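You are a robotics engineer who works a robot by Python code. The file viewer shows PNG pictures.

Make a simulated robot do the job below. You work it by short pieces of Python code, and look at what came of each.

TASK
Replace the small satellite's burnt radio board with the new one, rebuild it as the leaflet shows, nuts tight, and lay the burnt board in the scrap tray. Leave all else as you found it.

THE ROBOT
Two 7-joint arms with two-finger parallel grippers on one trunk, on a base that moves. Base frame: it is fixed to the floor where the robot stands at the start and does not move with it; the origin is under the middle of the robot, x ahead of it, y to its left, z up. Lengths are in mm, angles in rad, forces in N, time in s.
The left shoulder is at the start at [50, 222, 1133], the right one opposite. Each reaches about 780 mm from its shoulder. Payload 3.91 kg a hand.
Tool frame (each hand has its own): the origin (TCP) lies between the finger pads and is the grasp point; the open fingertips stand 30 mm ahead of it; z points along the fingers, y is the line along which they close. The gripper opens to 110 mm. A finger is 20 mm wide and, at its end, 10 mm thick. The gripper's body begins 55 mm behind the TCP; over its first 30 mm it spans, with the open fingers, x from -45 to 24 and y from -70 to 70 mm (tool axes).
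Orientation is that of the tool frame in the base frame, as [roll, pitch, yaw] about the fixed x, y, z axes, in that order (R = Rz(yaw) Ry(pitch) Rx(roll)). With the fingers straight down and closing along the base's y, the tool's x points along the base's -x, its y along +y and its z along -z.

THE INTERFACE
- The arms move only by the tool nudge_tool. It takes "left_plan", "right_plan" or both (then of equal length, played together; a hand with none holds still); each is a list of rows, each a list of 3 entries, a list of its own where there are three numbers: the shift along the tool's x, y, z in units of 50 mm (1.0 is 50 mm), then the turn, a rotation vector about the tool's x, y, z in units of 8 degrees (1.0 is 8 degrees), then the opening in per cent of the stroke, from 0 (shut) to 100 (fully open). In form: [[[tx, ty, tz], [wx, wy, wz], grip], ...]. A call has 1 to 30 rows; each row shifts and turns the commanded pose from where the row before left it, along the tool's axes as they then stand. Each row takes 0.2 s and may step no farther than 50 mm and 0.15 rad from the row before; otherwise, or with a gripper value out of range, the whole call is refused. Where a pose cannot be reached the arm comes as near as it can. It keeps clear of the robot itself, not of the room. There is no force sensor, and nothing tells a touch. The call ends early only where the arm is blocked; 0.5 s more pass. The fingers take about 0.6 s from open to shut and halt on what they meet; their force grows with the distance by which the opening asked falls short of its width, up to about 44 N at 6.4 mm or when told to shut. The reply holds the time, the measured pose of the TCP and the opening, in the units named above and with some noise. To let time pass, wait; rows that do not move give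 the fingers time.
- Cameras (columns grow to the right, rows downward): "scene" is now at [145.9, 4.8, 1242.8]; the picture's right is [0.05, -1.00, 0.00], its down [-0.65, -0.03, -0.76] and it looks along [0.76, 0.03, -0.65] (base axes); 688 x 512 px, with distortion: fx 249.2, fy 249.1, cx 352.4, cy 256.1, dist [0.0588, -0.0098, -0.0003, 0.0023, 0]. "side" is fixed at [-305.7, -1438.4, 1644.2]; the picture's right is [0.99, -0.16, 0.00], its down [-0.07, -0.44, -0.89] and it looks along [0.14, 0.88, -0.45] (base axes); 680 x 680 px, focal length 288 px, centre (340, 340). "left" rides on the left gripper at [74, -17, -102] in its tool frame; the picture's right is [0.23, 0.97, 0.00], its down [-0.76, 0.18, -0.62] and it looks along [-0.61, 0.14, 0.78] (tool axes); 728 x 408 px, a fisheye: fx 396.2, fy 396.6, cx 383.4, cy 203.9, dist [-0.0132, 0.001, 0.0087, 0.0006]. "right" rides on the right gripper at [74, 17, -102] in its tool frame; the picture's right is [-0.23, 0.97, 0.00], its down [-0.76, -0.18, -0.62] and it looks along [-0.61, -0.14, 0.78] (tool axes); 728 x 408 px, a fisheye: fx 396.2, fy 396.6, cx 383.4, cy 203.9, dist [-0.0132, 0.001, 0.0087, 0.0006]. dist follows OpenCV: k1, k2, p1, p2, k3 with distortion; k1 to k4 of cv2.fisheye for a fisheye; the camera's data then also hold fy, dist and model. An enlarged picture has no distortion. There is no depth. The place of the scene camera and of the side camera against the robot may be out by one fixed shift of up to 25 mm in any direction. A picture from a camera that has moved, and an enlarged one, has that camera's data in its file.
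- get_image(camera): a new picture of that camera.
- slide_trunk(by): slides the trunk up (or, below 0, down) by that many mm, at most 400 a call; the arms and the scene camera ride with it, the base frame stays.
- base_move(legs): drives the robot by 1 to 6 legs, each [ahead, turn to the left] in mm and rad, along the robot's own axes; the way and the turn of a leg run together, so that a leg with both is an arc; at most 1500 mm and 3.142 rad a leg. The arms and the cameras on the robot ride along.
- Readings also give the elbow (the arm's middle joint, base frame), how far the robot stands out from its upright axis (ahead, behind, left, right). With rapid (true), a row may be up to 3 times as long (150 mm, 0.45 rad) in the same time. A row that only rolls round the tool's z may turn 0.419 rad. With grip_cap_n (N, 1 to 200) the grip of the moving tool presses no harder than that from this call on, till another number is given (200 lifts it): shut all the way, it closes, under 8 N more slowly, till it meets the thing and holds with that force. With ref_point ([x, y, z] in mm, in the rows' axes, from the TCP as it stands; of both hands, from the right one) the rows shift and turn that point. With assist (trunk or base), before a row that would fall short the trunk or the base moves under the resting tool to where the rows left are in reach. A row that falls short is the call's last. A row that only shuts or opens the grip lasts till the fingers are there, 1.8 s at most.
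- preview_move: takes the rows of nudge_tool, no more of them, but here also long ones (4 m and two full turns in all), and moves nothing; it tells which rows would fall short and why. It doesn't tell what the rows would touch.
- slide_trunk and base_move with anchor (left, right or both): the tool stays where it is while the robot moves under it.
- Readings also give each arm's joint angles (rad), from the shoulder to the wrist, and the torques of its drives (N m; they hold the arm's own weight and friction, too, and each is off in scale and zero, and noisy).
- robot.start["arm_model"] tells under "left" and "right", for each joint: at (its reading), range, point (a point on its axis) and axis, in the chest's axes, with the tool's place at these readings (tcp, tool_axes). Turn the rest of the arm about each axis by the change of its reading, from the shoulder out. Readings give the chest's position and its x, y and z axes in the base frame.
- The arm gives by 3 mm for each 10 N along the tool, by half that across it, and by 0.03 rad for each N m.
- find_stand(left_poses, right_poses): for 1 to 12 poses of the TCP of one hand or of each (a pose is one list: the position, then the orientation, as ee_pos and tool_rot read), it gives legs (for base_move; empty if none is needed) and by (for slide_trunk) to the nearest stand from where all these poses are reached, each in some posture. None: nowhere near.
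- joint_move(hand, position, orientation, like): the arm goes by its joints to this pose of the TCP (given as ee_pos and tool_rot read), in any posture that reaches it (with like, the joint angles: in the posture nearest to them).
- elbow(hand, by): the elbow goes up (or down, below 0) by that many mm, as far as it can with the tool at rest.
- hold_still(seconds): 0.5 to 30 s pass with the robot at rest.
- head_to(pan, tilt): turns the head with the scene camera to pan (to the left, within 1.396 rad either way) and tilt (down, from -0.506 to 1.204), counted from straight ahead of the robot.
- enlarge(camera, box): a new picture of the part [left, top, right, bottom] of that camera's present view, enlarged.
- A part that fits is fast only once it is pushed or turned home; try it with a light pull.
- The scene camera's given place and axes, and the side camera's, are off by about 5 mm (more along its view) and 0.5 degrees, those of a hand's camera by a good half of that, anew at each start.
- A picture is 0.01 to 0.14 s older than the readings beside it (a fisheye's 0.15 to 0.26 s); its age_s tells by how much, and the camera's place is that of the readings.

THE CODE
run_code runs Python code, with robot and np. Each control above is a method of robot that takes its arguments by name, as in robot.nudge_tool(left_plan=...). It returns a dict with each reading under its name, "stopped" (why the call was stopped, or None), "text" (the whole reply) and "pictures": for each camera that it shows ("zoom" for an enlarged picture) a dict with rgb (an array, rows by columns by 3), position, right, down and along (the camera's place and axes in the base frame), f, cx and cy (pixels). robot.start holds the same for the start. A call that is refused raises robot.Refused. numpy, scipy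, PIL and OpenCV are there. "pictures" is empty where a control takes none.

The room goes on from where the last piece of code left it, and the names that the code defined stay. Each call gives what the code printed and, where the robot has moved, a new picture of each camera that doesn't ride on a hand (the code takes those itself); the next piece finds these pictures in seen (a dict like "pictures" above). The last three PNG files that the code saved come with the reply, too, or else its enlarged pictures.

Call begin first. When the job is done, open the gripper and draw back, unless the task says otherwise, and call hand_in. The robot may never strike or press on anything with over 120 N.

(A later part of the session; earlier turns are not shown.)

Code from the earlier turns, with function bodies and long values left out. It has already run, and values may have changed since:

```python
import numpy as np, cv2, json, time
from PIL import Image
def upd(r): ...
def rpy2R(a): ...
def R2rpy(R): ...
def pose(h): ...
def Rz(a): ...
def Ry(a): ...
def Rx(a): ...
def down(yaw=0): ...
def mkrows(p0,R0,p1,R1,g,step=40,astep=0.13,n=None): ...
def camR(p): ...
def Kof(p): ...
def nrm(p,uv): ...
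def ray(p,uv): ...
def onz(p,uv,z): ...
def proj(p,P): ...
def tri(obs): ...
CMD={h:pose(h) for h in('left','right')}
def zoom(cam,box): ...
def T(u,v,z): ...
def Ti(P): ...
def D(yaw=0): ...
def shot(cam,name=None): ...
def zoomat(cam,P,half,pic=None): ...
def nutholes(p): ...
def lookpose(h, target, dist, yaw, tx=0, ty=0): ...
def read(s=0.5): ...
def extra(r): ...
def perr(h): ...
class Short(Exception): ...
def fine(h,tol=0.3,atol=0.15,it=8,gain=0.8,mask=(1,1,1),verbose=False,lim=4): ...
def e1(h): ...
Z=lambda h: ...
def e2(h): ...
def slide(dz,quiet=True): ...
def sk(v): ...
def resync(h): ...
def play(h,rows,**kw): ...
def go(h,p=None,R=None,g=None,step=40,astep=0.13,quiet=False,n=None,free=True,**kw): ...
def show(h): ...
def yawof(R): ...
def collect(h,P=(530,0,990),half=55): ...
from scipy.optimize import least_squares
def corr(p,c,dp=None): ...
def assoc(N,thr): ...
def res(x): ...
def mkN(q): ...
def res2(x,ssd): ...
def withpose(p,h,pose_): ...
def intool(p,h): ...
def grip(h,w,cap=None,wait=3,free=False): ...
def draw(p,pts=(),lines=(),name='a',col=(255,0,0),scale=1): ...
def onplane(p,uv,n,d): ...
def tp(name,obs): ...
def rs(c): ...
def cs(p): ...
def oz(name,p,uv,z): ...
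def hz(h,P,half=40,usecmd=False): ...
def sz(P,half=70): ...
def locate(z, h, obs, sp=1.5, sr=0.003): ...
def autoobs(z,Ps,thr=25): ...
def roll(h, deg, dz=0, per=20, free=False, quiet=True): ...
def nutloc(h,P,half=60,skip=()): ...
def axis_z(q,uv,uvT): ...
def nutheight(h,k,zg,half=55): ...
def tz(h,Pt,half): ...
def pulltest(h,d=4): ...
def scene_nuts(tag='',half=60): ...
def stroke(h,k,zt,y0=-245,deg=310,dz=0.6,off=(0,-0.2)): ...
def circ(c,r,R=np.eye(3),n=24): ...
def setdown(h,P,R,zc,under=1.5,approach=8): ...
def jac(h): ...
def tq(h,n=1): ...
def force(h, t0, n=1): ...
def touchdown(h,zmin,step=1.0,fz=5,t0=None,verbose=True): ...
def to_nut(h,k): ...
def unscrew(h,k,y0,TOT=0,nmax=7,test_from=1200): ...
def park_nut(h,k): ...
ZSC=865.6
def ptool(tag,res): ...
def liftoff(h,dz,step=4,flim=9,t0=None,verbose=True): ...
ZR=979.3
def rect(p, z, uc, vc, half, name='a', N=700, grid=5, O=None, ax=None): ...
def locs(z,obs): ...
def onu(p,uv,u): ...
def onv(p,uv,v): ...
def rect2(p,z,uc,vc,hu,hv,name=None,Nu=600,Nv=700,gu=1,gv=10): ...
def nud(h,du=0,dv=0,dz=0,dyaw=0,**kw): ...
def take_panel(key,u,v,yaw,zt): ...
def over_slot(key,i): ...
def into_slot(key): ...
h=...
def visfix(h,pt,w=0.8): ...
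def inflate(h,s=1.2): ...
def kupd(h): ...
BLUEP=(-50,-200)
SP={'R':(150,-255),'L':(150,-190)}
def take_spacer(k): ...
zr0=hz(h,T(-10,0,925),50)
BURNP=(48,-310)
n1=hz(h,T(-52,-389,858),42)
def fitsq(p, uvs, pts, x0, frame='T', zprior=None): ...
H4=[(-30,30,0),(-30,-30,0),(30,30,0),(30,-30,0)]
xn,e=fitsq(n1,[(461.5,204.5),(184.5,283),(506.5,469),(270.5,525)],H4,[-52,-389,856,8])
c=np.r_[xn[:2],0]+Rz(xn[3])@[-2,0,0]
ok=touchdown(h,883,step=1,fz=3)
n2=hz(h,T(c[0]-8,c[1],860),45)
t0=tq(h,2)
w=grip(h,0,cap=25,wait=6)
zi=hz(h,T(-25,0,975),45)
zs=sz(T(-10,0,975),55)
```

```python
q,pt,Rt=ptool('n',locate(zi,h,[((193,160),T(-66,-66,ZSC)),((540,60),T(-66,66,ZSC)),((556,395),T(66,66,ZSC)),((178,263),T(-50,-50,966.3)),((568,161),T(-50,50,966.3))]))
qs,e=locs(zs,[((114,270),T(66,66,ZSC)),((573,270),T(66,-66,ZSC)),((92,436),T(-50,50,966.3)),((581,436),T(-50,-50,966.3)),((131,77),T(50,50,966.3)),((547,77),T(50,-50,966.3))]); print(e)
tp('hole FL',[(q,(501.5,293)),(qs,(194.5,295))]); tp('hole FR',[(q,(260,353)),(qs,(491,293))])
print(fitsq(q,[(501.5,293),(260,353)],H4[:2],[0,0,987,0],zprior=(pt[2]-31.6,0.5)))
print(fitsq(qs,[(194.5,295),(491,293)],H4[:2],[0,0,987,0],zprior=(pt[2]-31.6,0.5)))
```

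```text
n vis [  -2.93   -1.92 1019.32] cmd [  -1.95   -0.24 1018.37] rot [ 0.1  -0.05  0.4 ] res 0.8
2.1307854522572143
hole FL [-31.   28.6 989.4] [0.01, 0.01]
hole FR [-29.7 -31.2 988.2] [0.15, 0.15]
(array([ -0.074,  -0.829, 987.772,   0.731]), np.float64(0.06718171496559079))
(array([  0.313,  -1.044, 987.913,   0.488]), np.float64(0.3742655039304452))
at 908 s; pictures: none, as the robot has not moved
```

```python
nud(h,du=0.2,dv=1.0,dyaw=-0.6); nud(h,dz=-3); read(); t0=tq(h,3)
bl=touchdown(h,1003,step=1.5,fz=4,t0=t0); print('blocked',bl)
zi=hz(h,T(-25,0,975),40); Image.fromarray(zi['rgb']).save('a.png')
if not bl:
    bl=touchdown(h,958,step=5,fz=5,t0=t0); print(bl)
    if not bl: bl=touchdown(h,947,step=1.2,fz=6,t0=t0); print(bl)
zs=sz(T(0,0,925),60); Image.fromarray(zs['rgb']).save('b.png')
```

```text
z 1013.9 meas 1015.0 F [-0.6 -0.4  1.9]
   z 1012.4 meas 1012.2 F [-0.5 -0.3  0.8]
   z 1010.9 meas 1011.8 F [-0.6 -0.4  1.3]
   z 1009.4 meas 1008.7 F [-0.5 -0.2  0.4]
   z 1007.9 meas 1006.7 F [-0.3 -1.8  0.5]
   z 1006.4 meas 1007.3 F [-0.4 -2.6  1.8]
   z 1004.9 meas 1004.5 F [-0.4 -1.   1.2]
   z 1003.4 meas 1003.5 F [-0.2 -0.5  0.5]
blocked False
   z 998.4 meas 999.0 F [-0.4 -0.9  1.3]
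   z 993.4 meas 994.0 F [ 0.  -0.3  0.2]
   z 988.4 meas 988.9 F [-0.  -0.2  0.7]
   z 983.4 meas 983.6 F [-0.3 -0.2  0.4]
   z 978.4 meas 977.6 F [-0.2 -0.4  1.3]
   z 973.4 meas 973.1 F [-0.1 -0.4  0.3]
   z 968.4 meas 967.8 F [-0.  -2.3  0.7]
   z 963.4 meas 963.8 F [-0.2 -2.8  1.5]
   z 958.4 meas 958.4 F [-0.  -2.9  1.1]
False
   z 957.2 meas 957.3 F [-0.3 -3.2  1.3]
   z 956.0 meas 956.4 F [-0.1 -3.   1.2]
   z 954.8 meas 956.2 F [-0.  -1.8  1.2]
   z 953.6 meas 954.1 F [ 0.1 -0.5  0.7]
   z 952.4 meas 953.7 F [-0.4 -1.2  3.1]
   z 951.2 meas 953.5 F [-0.2 -0.8  4.6]
   z 950.0 meas 953.5 F [-0.7 -1.3  7.7]
True
at 923 s; pictures: scene, side, a.png, b.png
```

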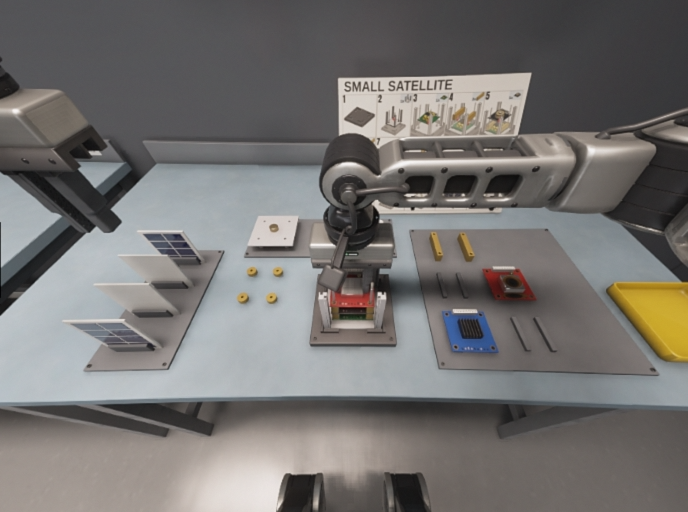

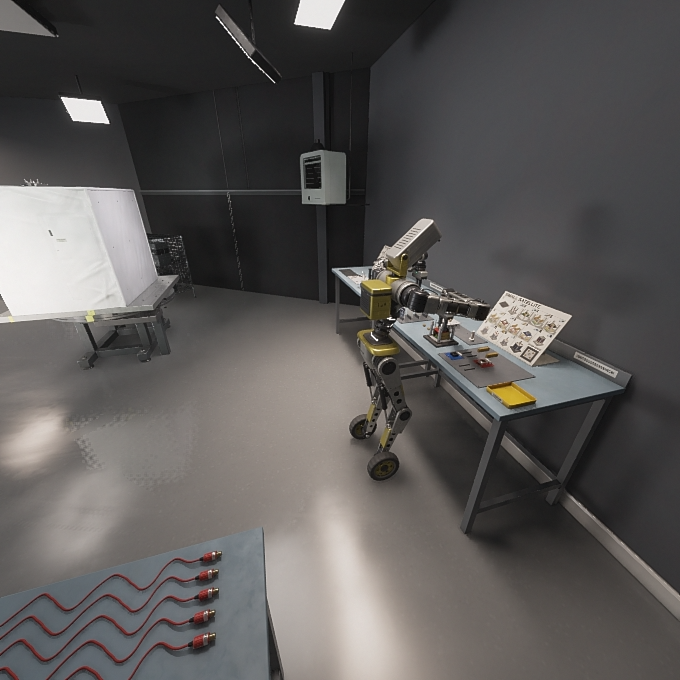

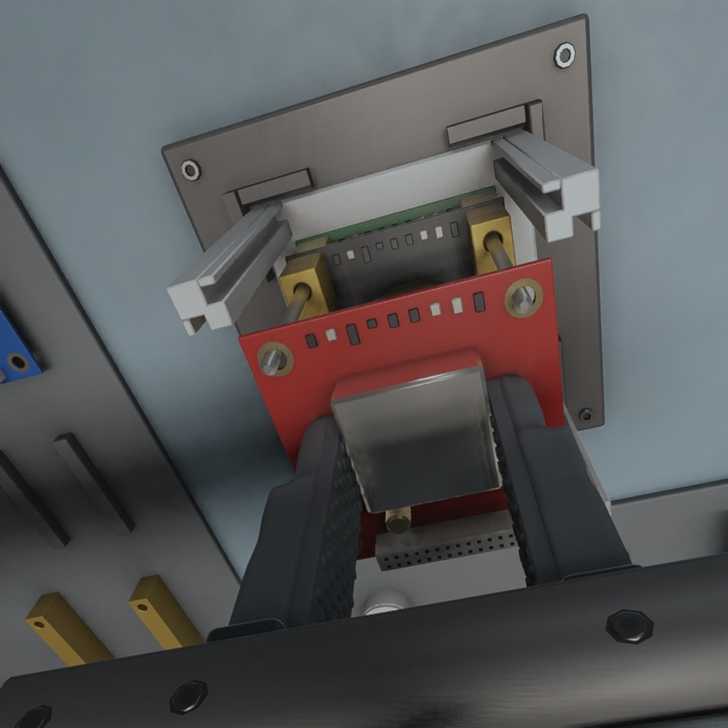

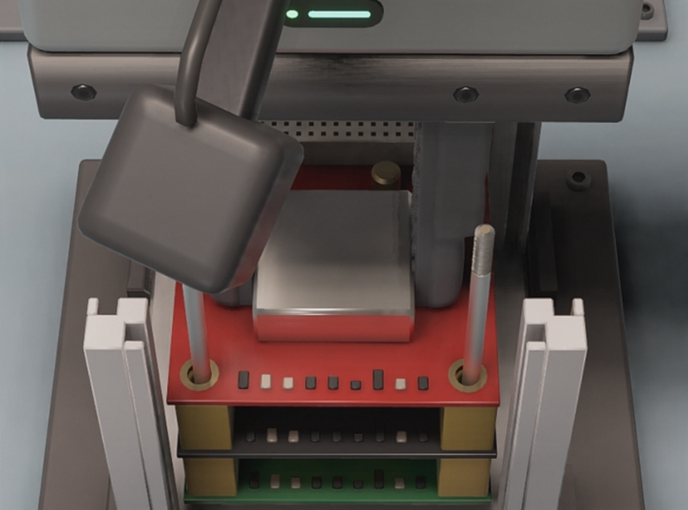

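```python
nud(h,dz=2.6,dv=-0.9); read(); grip(h,47); nud(h,dz=20,step=5); go(h,T(-2,0,1050),D(0),step=15,quiet=True)
go(h,T(*SP['L'],1050),D(0),g=22/1.1,quiet=True)
zs=sz(T(0,0,930),60); Image.fromarray(zs['rgb']).save('a.png')
go(h,T(*SP['L'],925),D(0),step=25); read(); z=hz(h,T(*SP['L'],875),40); Image.fromarray(z['rgb']).save('b.png')
```

```text
right T [ 151.  -189.1  924.4] yaw 0.1 w 21.9 err [ 1.   0.9 -0.6] [-0.32  0.11  0.15] t 931.3
at 932 s; pictures: scene, side, a.png, b.png
```

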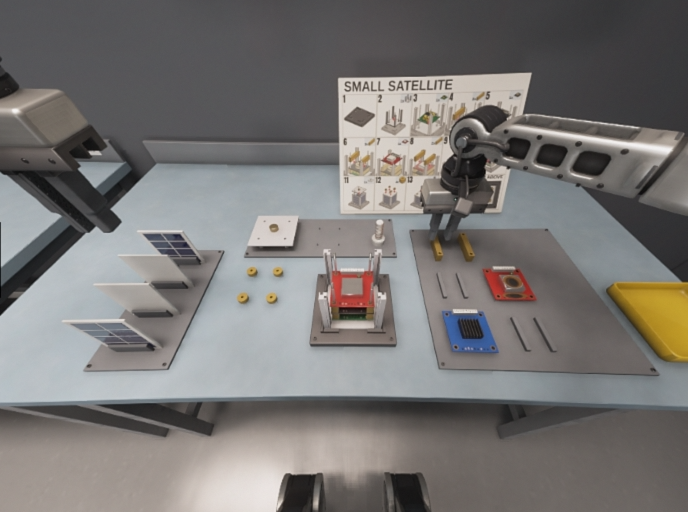

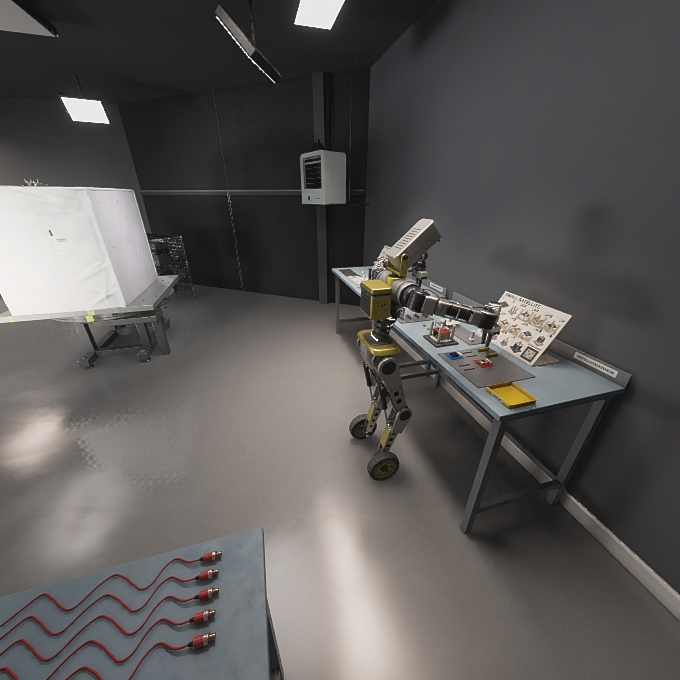

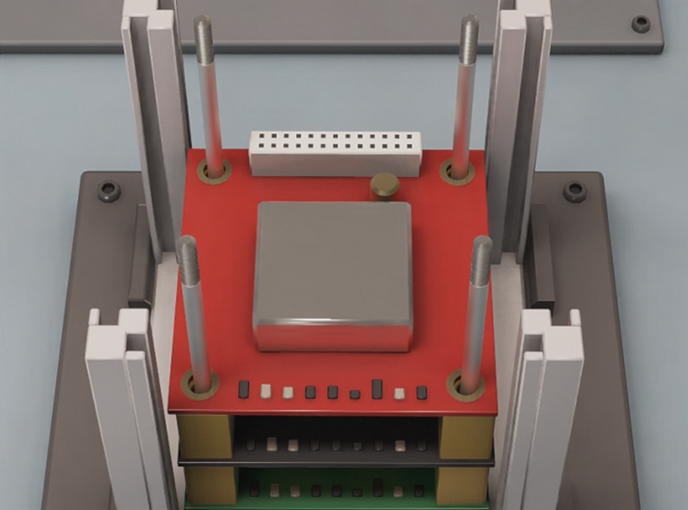

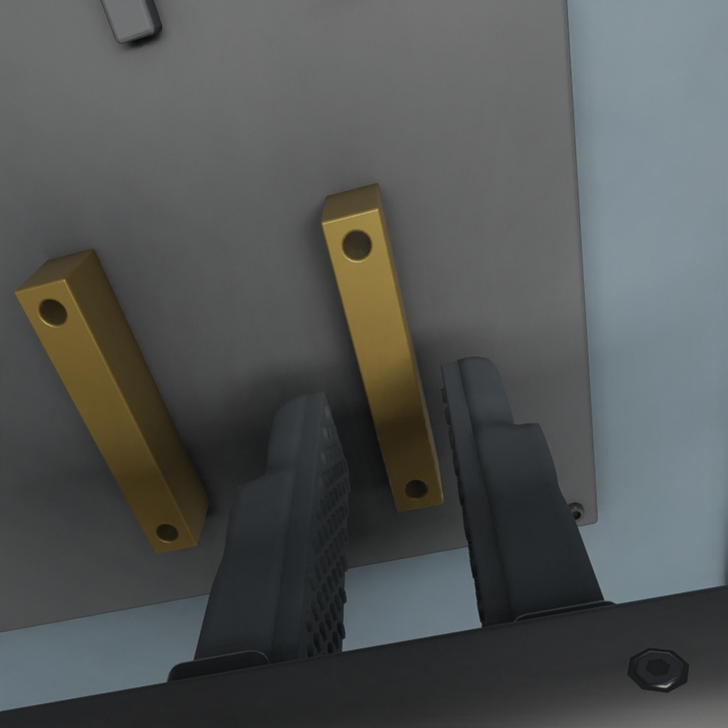

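```python
def pick_spacer(k,uvs,z):
    x,e=fitsq(z,uvs,[(-30,0,0),(30,0,0)],[*SP[k],875.8,0],zprior=(875.8,0.7)); print(x,e)
    go(h,T(x[0],x[1],906),D(x[3]),step=6); go(h,T(x[0],x[1],899.8),D(x[3]),step=2); t0=tq(h,2)
    w=grip(h,0,cap=35,wait=6); print('w',w,force(h,t0,2).round(1)); assert 8<w<13
    nud(h,dz=10,step=3); nud(h,dz=1055-CMD[h][0][2],step=25,free=True)
    v=30 if k=='L' else -30
    go(h,T(0,v,1055),D(0),step=25,quiet=True); go(h,T(0,v,1042),D(0),step=5); go(h,T(0,v,1031),D(0),step=3); read()
    zi=hz(h,T(-22,v*.5,985),45); Image.fromarray(zi['rgb']).save('a.png')
    zs=sz(T(-10,v*.3,975),55); Image.fromarray(zs['rgb']).save('b.png'); return zi,zs
zi,zs=pick_spacer('L',[(356.5,245),(416,489)],z)
```

```text
[ 151.414 -188.611  875.947    0.118] 0.14690371148822123
right T [ 150.  -188.2  905.3] yaw 0.1 w 21.9 err [-1.4  0.4 -0.7] [-0.32  0.11  0.03] t 932.8
right T [ 151.7 -188.4  900.3] yaw -0.0 w 21.9 err [0.3 0.2 0.5] [-0.32  0.17 -0.14] t 934.0
w 10.9 [ 0.2 -0.1 -0.4]
right T [   1.5   29.9 1041.9] yaw -0.0 w 10.9 err [ 1.5 -0.1 -0.1] [ 0.26 -0.06 -0.03] t 943.3
right T [  -0.3   30.4 1030.6] yaw 0.2 w 10.9 err [-0.3  0.4 -0.4] [0.03 0.06 0.2 ] t 944.3
at 945 s; pictures: scene, side, a.png, b.png
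```

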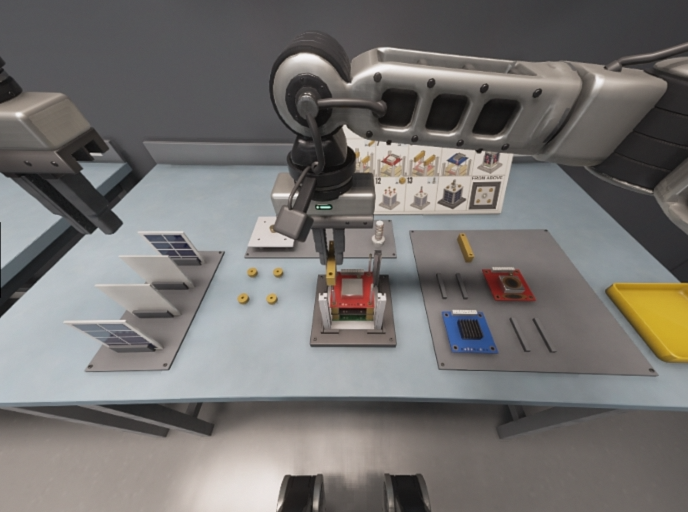

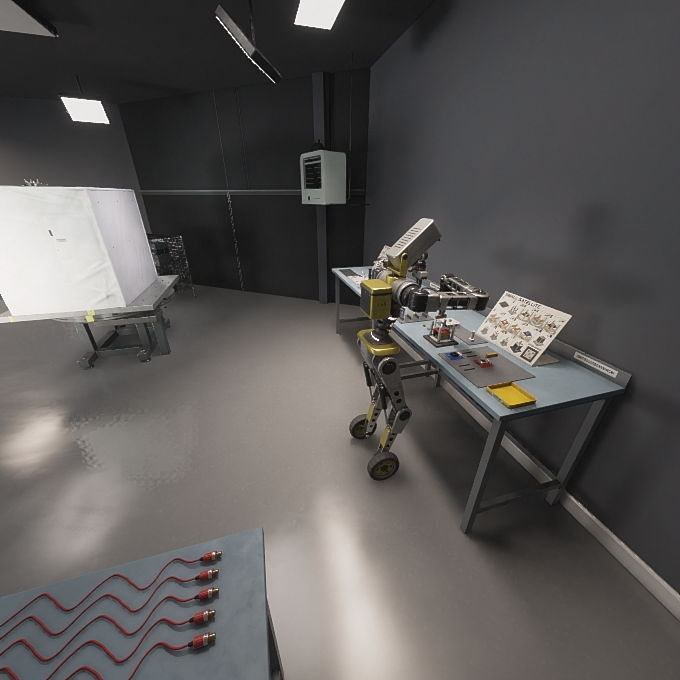

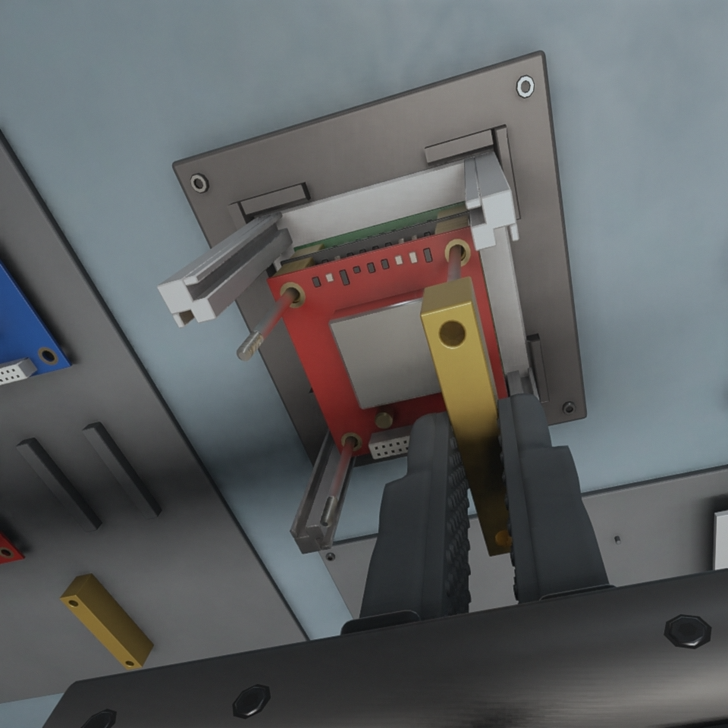

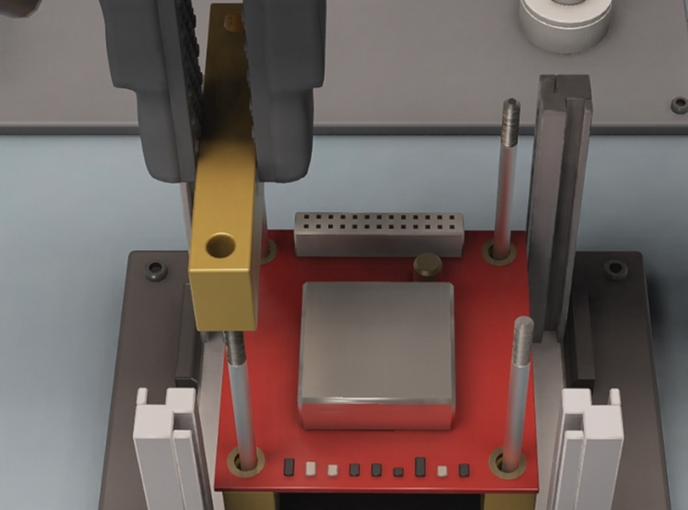

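```python
q,pt,Rt=ptool('n',locate(zi,h,[((198.5,183),T(-66,-66,ZSC)),((525.5,86),T(-66,66,ZSC)),((569,407),T(66,66,ZSC)),((158,287),T(-50,-50,966.3)),((512,190),T(-50,50,966.3)),((242,356),T(-30,-30,ZR))]))
qs,e=locs(zs,[((155,269),T(66,66,ZSC)),((615,269),T(66,-66,ZSC)),((133,438),T(-50,50,966.3)),((624,438),T(-50,-50,966.3)),((524,320),T(-30,-30,ZR))]); print(e)
tp('near hole',[(q,(452,333)),(qs,(220.5,245))]); tp('far hole',[(q,(503,539)),(qs,(232,23))])
x1,e=fitsq(q,[(452,333),(503,539),(420.5,316),(471.5,303),(489.5,556)],[(-30,0,0),(30,0,0),(-36,-6,0),(-36,6,0),(36,-6,0)],[0,30,1007,0],zprior=(pt[2]-24,0.5)); print(x1,e)
x2,e=fitsq(qs,[(220.5,245),(232,23),(188.5,269),(250.5,269),(196,330),(251,330)],[(-30,0,0),(30,0,0),(-36,6,0),(-36,-6,0),(-36,6,-21),(-36,-6,-21)],[0,30,1007,0],zprior=(pt[2]-24,0.5)); print(x2,e)
```

```text
n vis [  -1.57   29.17 1031.3 ] cmd [  -0.04   30.06 1030.9 ] rot [ 0.53 -0.26  0.13] res 1.6
1.2138901771322708
near hole [ -32.4   30.2 1008.3] [0.0, 0.0]
far hole [  23.3   30.7 1012.8] [0.64, 0.64]
[  -1.368   30.112 1006.63     0.166] 2.2946399046414854
[  -0.556   31.237 1006.062    0.989] 4.589768071518847
at 945 s; pictures: none, as the robot has not moved
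```

```python
def seat_spacer():
    t0=tq(h,3)
    bl=touchdown(h,1016,step=1.5,fz=4,t0=t0); print('blocked',bl)
    if bl: return False
    bl=touchdown(h,972,step=6,fz=5,t0=t0); print(bl)
    if bl: return False
    bl=touchdown(h,961,step=1.2,fz=5,t0=t0); print(bl); return bl
nud(h,du=1.3,dv=-0.2); nud(h,dz=-2); read()
ok=seat_spacer()
zs=sz(T(0,10,935),60); Image.fromarray(zs['rgb']).save('b.png'); zi=hz(h,T(-20,20,940),40); Image.fromarray(zi['rgb']).save('a.png')
```

```text
z 1027.4 meas 1027.7 F [-0.3 -0.4  0.9]
   z 1025.9 meas 1026.5 F [-0.3 -0.4  0.6]
   z 1024.4 meas 1025.4 F [-0.5 -0.3  1. ]
   z 1022.9 meas 1023.4 F [-0.  -0.3  1.4]
   z 1021.4 meas 1022.2 F [-0.3 -0.6  1.2]
   z 1019.9 meas 1019.2 F [-0.  -0.3  0.5]
   z 1018.4 meas 1018.5 F [-0.3 -0.1  0.8]
   z 1016.9 meas 1018.3 F [-0.1 -0.2  1. ]
blocked False
   z 1010.9 meas 1011.4 F [ 0.  -0.  -0.4]
   z 1004.9 meas 1004.5 F [-0.2 -0.4  0.5]
   z 998.9 meas 998.5 F [-0.2  0.  -0.3]
   z 992.9 meas 994.5 F [-0.1 -0.3  0.9]
   z 986.9 meas 986.9 F [-0.1 -0.3  0.4]
   z 980.9 meas 981.9 F [ 0.1 -0.3  0.4]
   z 974.9 meas 975.6 F [-0.  -0.4  1. ]
False
   z 973.7 meas 974.9 F [ 0.1 -0.2  0.8]
   z 972.5 meas 974.2 F [ 0.1 -0.2  0.7]
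   z 971.3 meas 971.3 F [-0.1 -0.2  0.7]
   z 970.1 meas 970.7 F [-0.1 -0.4  0.6]
   z 968.9 meas 970.7 F [-0.  -0.3  1.1]
   z 967.7 meas 967.8 F [ 0.2 -0.3  0.3]
   z 966.5 meas 967.7 F [ 0.1 -0.5  1. ]
   z 965.3 meas 966.7 F [ 0.6 -0.5  1.4]
   z 964.1 meas 966.5 F [-0.1 -1.   4.9]
   z 962.9 meas 966.5 F [-0.3 -1.5  7.4]
True
at 960 s; pictures: scene, side, b.png, a.png
```

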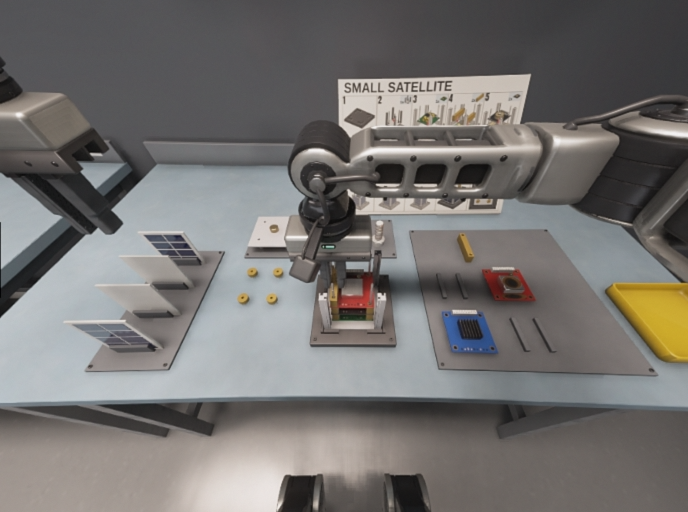

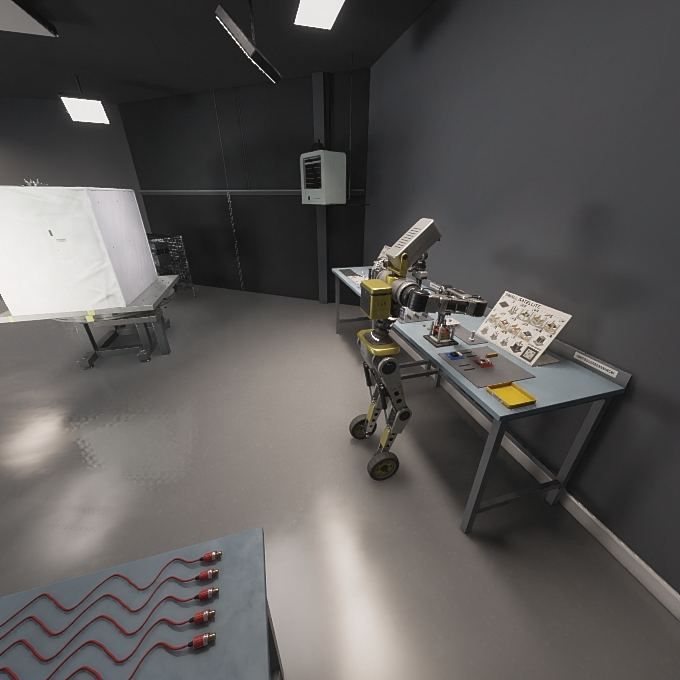

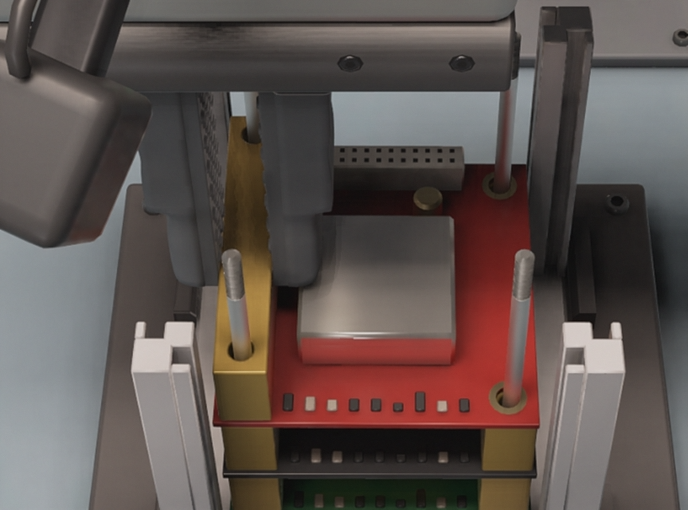

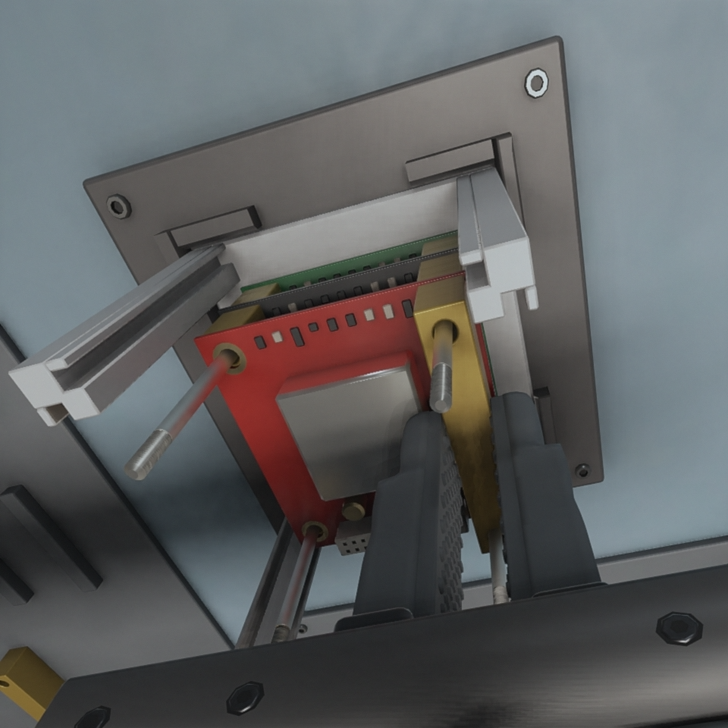

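```python
nud(h,dz=2.6); grip(h,20); nud(h,dz=15,step=4); nud(h,dz=1050-CMD[h][0][2],step=15,free=True)
go(h,T(*SP['R'],1050),D(0),g=22/1.1,quiet=True)
go(h,T(*SP['R'],925),D(0),step=25); read(); z=hz(h,T(*SP['R'],875),40); Image.fromarray(z['rgb']).save('b.png')
```

```text
right T [ 147.9 -253.9  924.9] yaw 0.1 w 21.9 err [-2.1  1.1 -0.1] [-0.21  0.17  0.09] t 967.8
at 968 s; pictures: scene, side, b.png
```

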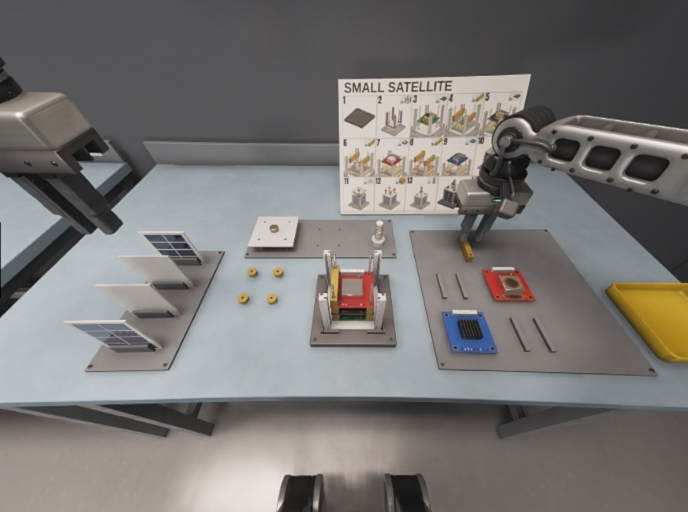

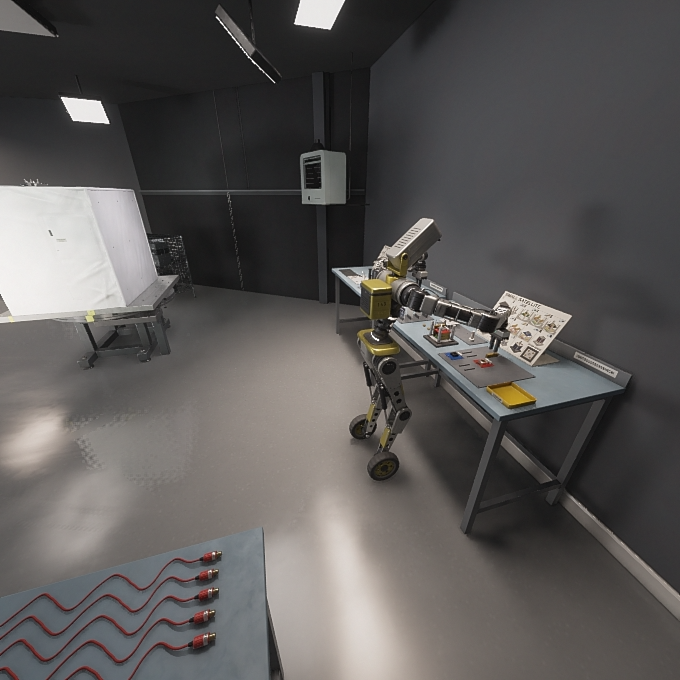

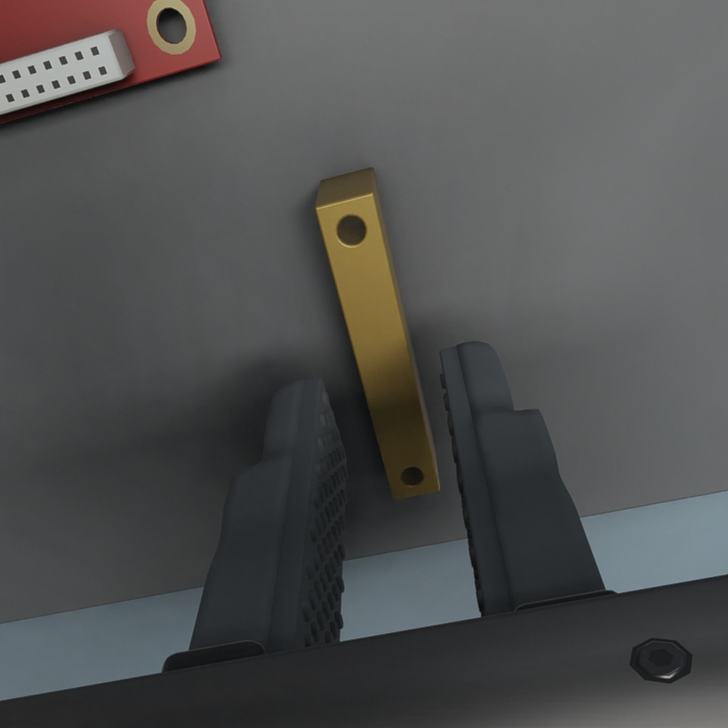

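```python
zi,zs=pick_spacer('R',[(351.5,230),(412,476)],z)
```

```text
[ 148.713 -253.912  875.488    0.092] 0.3123849688486189
right T [ 148.3 -253.1  906.9] yaw 0.1 w 21.9 err [-0.4  0.8  0.9] [-0.32 -0.   -0.  ] t 969.3
right T [ 149.1 -253.4  900.6] yaw 0.1 w 21.9 err [0.4 0.5 0.8] [-0.32 -0.06 -0.  ] t 970.3
w 11.0 [ 0.2  0.3 -0.5]
right T [   0.   -30.7 1043.2] yaw 0.0 w 11.0 err [ 0.  -0.7  1.2] [ 0.15 -0.11  0.03] t 979.5
right T [  -0.4  -29.3 1029.9] yaw 0.0 w 11.0 err [-0.4  0.7 -1.1] [ 0.03 -0.11  0.03] t 980.6
at 981 s; pictures: scene, side, a.png, b.png
```

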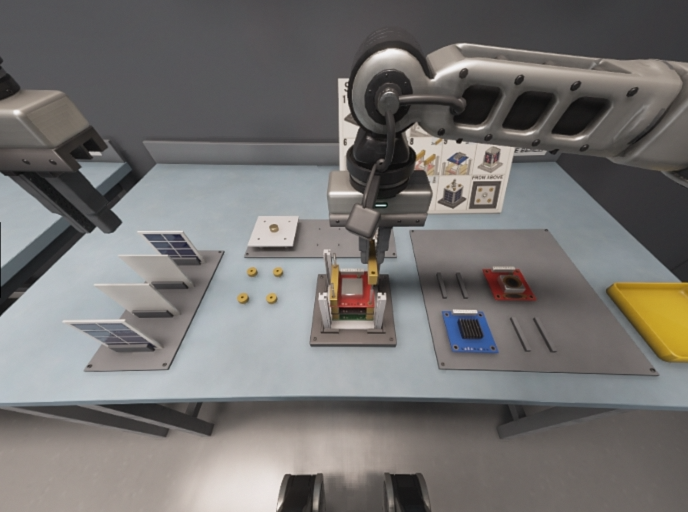

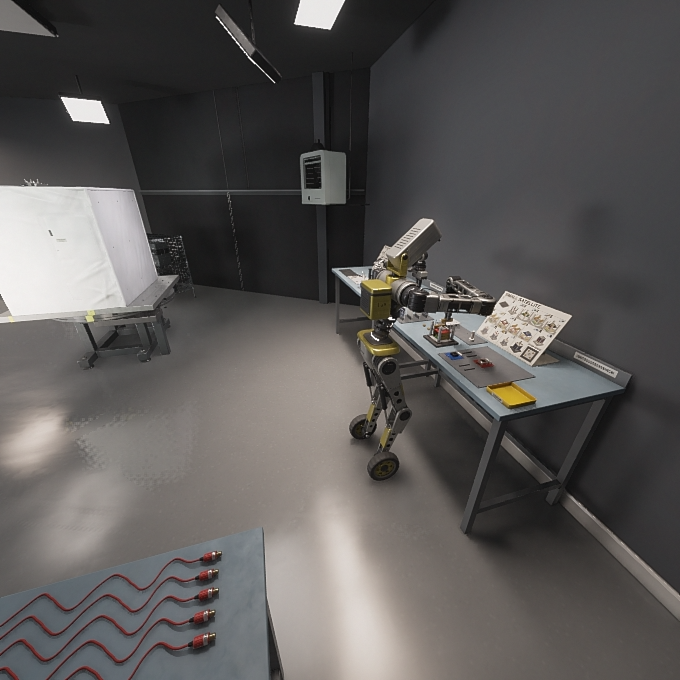

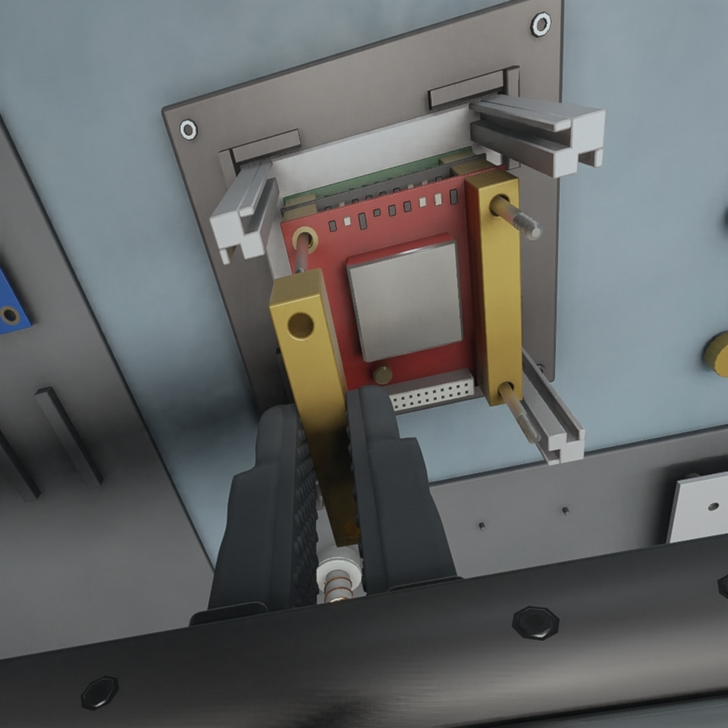

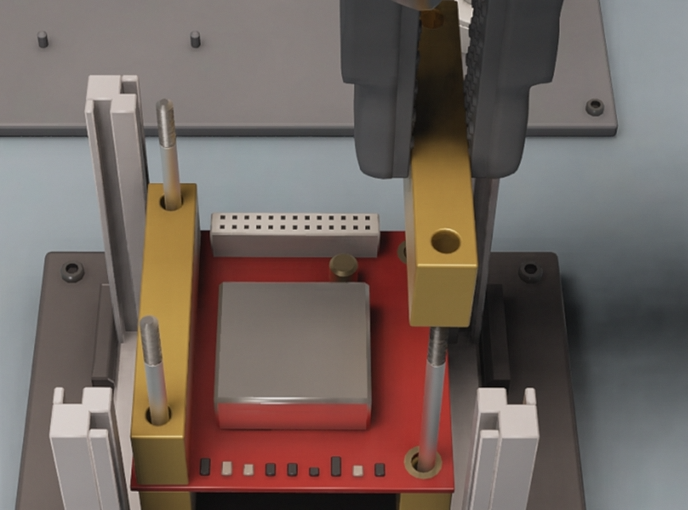

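```python
q,pt,Rt=ptool('n',locate(zi,h,[((188.5,130),T(-66,-66,ZSC)),((541.5,24),T(-66,66,ZSC)),((210,217),T(-50,-50,966.3)),((605,110),T(-50,50,966.3)),((535,233),T(-30,30,ZR)),((584,457),T(50,50,966.3))]))
x1,e=fitsq(q,[(300,325),(269.5,308),(320,294),(337,546)],[(-30,0,0),(-36,-6,0),(-36,6,0),(36,-6,0)],[0,-30,1007,0],zprior=(pt[2]-24,0.5)); print(x1,e)
d=np.array([0,-30])-x1[:2]; assert np.linalg.norm(d)<3
nud(h,du=d[0],dv=d[1]); nud(h,dz=-2); read()
ok=seat_spacer()
zs=sz(T(0,0,935),60); Image.fromarray(zs['rgb']).save('b.png')
```

```text
n vis [  -0.61  -30.62 1031.82] cmd [  -0.06  -29.89 1030.71] rot [ 0.27 -0.29  0.06] res 1.6
[  -0.297  -29.642 1006.404    0.283] 1.98161414953056
   z 1027.2 meas 1026.8 F [-0.2 -0.2  1.4]
   z 1025.7 meas 1024.9 F [-0.2 -0.   1.4]
   z 1024.2 meas 1024.8 F [-0.5 -0.3  1.4]
   z 1022.7 meas 1023.5 F [-0.5 -0.3  1. ]
   z 1021.2 meas 1022.2 F [-0.2 -0.1  1.2]
   z 1019.7 meas 1019.2 F [ 0.2 -0.4  1.1]
   z 1018.2 meas 1018.5 F [ 0.1 -0.3  0.5]
   z 1016.7 meas 1017.6 F [-0.2 -0.2  2. ]
blocked False
   z 1010.7 meas 1010.8 F [-0.2 -0.2  1.4]
   z 1004.7 meas 1006.4 F [-0.1 -0.5  1.6]
   z 998.7 meas 1000.4 F [-0.  -0.1  1.3]
   z 992.7 meas 994.1 F [-0.   0.6  2.1]
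   z 986.7 meas 986.4 F [0.2 0.1 1.2]
   z 980.7 meas 981.0 F [-0.3 -0.3  2. ]
   z 974.7 meas 975.2 F [ 0.1 -0.3  0.7]
False
   z 973.5 meas 972.4 F [ 0.2 -0.3  1.3]
   z 972.3 meas 971.9 F [0.1 0.  1.3]
   z 971.1 meas 970.5 F [ 0.  -0.5  1.3]
   z 969.9 meas 970.6 F [ 0.2 -0.3  2.2]
   z 968.7 meas 970.5 F [ 0.4 -0.1  0.4]
   z 967.5 meas 967.2 F [ 0.4  0.2 -0.3]
   z 966.3 meas 966.1 F [ 0.4 -0.5  1.1]
   z 965.1 meas 966.0 F [-0.2 -0.5  3.9]
   z 963.9 meas 966.0 F [-0.2 -0.8  6.5]
True
at 995 s; pictures: scene, side, b.png
```

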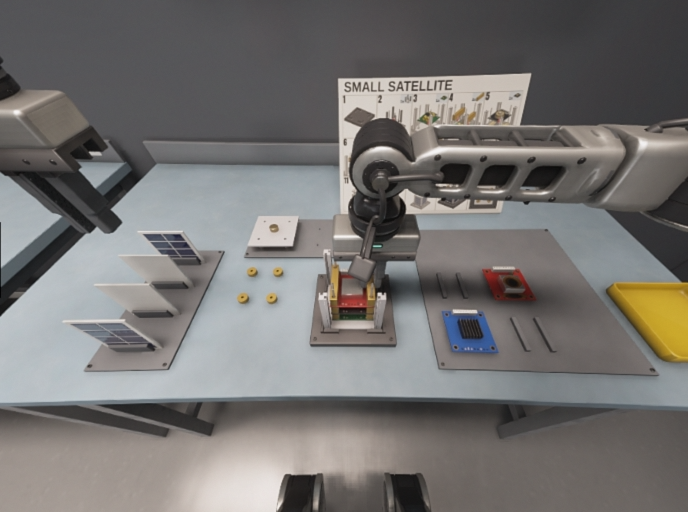

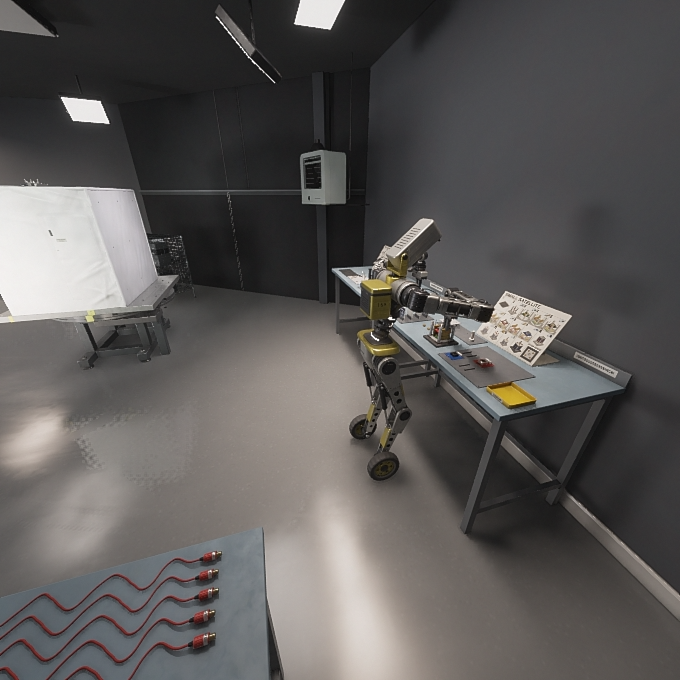

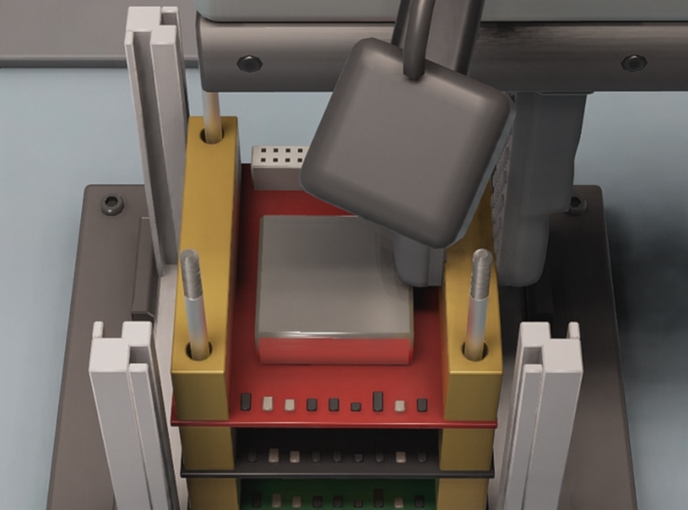

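```python
nud(h,dz=2.2); grip(h,20); nud(h,dz=15,step=4); nud(h,dz=1050-CMD[h][0][2],step=15,free=True)
go(h,T(*BLUEP,1050),D(0),g=60/1.1,quiet=True)
zs=sz(T(0,0,930),60); Image.fromarray(zs['rgb']).save('a.png')
go(h,T(*BLUEP,955),D(0),step=25); read(); z=hz(h,T(*BLUEP,865),42); Image.fromarray(z['rgb']).save('b.png')
```

```text
right T [ -48.5 -199.3  955.3] yaw 0.1 w 59.9 err [1.5 0.7 0.3] [-0.03 -0.06  0.09] t 1001.9
at 1002 s; pictures: scene, side, a.png, b.png
```

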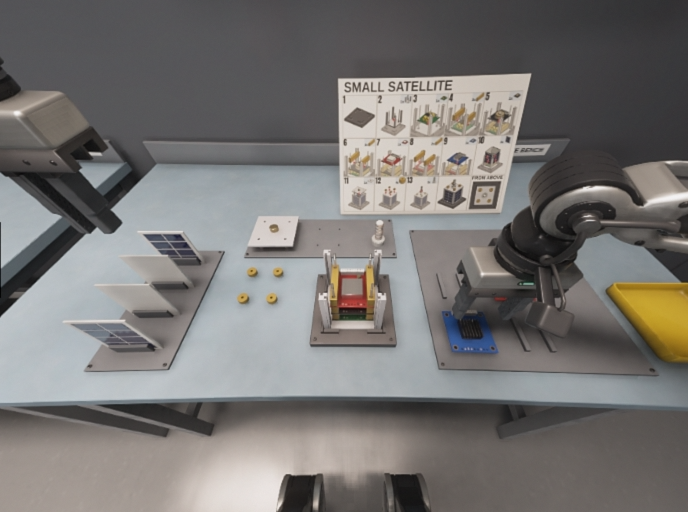

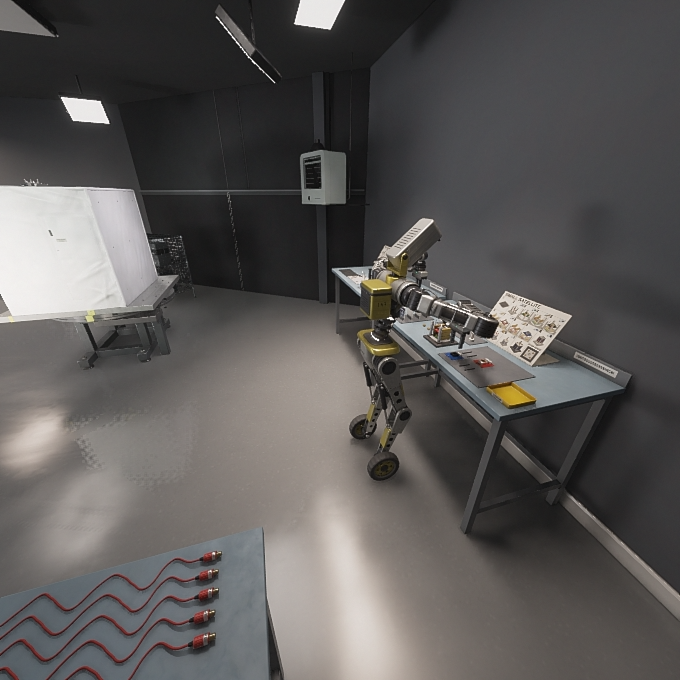

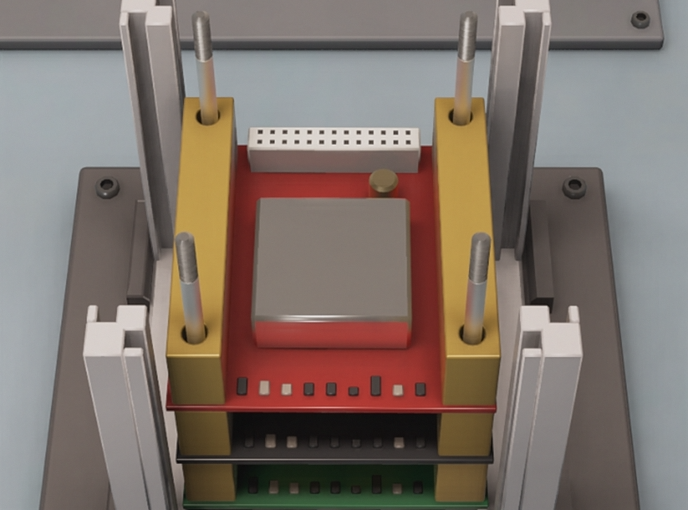

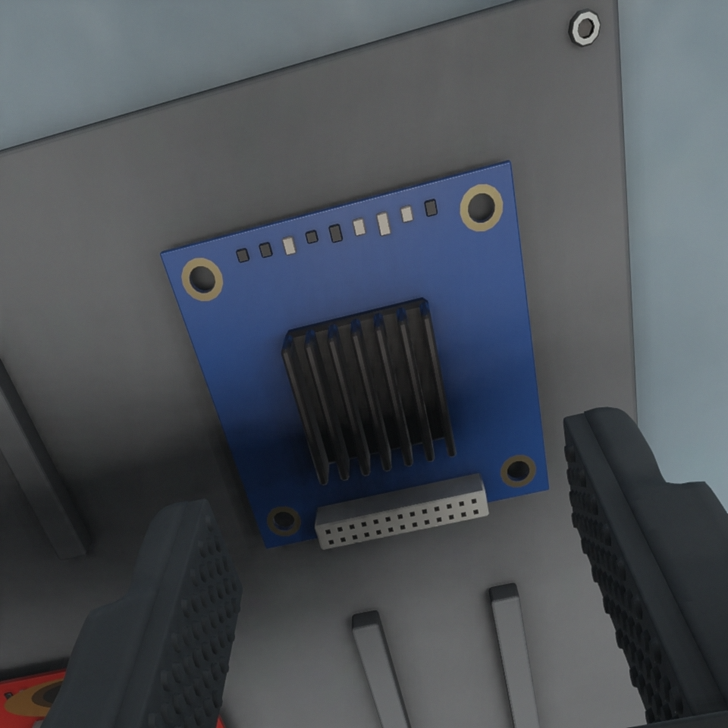

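```python
xn,e=fitsq(z,[(481.5,207),(202.5,279),(518,470),(283.5,521)],H4,[-50,-200,863,0]); print(xn,e)
go(h,T(xn[0],xn[1],920),D(xn[3]),g=43/1.1,step=15); go(h,T(xn[0],xn[1],901),D(xn[3]),step=6); go(h,T(xn[0],xn[1],895.6),D(xn[3]),step=2)
t0=tq(h,2); w=grip(h,0,cap=25,wait=6); print('w',w,force(h,t0,2).round(1)); assert 29<w<33
nud(h,dz=10,step=3); nud(h,dz=1048-CMD[h][0][2],step=25,free=True)
go(h,T(0,0,1048),D(0),step=20); go(h,T(0,0,1028),D(0),step=6); go(h,T(0,0,1018),D(0),step=3); read()
zi=hz(h,T(-25,0,975),45); Image.fromarray(zi['rgb']).save('a.png')
```

```text
[ -49.725 -201.924  865.915   -0.138] 0.4601586762715897
right T [ -49.2 -202.7  919.7] yaw 0.1 w 43.9 err [ 0.6 -0.7 -0.3] [-0.03 -0.17  0.23] t 1003.4
right T [ -51.1 -201.6  899.8] yaw 0.1 w 43.9 err [-1.3  0.3 -1.2] [-0.03 -0.06  0.23] t 1004.5
right T [ -49.9 -201.4  896.1] yaw 0.1 w 43.9 err [-0.2  0.6  0.5] [-0.03 -0.17  0.23] t 1005.4
w 31.0 [ 0.1  0.  -0.4]
right T [   0.6    0.8 1047.8] yaw 0.1 w 31.0 err [ 0.6  0.8 -0.2] [-0.03 -0.17  0.09] t 1013.9
right T [   1.1    0.8 1027.3] yaw 0.1 w 31.0 err [ 1.1  0.8 -0.7] [-0.03 -0.17  0.09] t 1014.9
right T [  -0.7    0.4 1019.1] yaw 0.1 w 31.0 err [-0.7  0.4  1.1] [-0.03 -0.17  0.09] t 1016.0
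at 1017 s; pictures: scene, side, a.png
```

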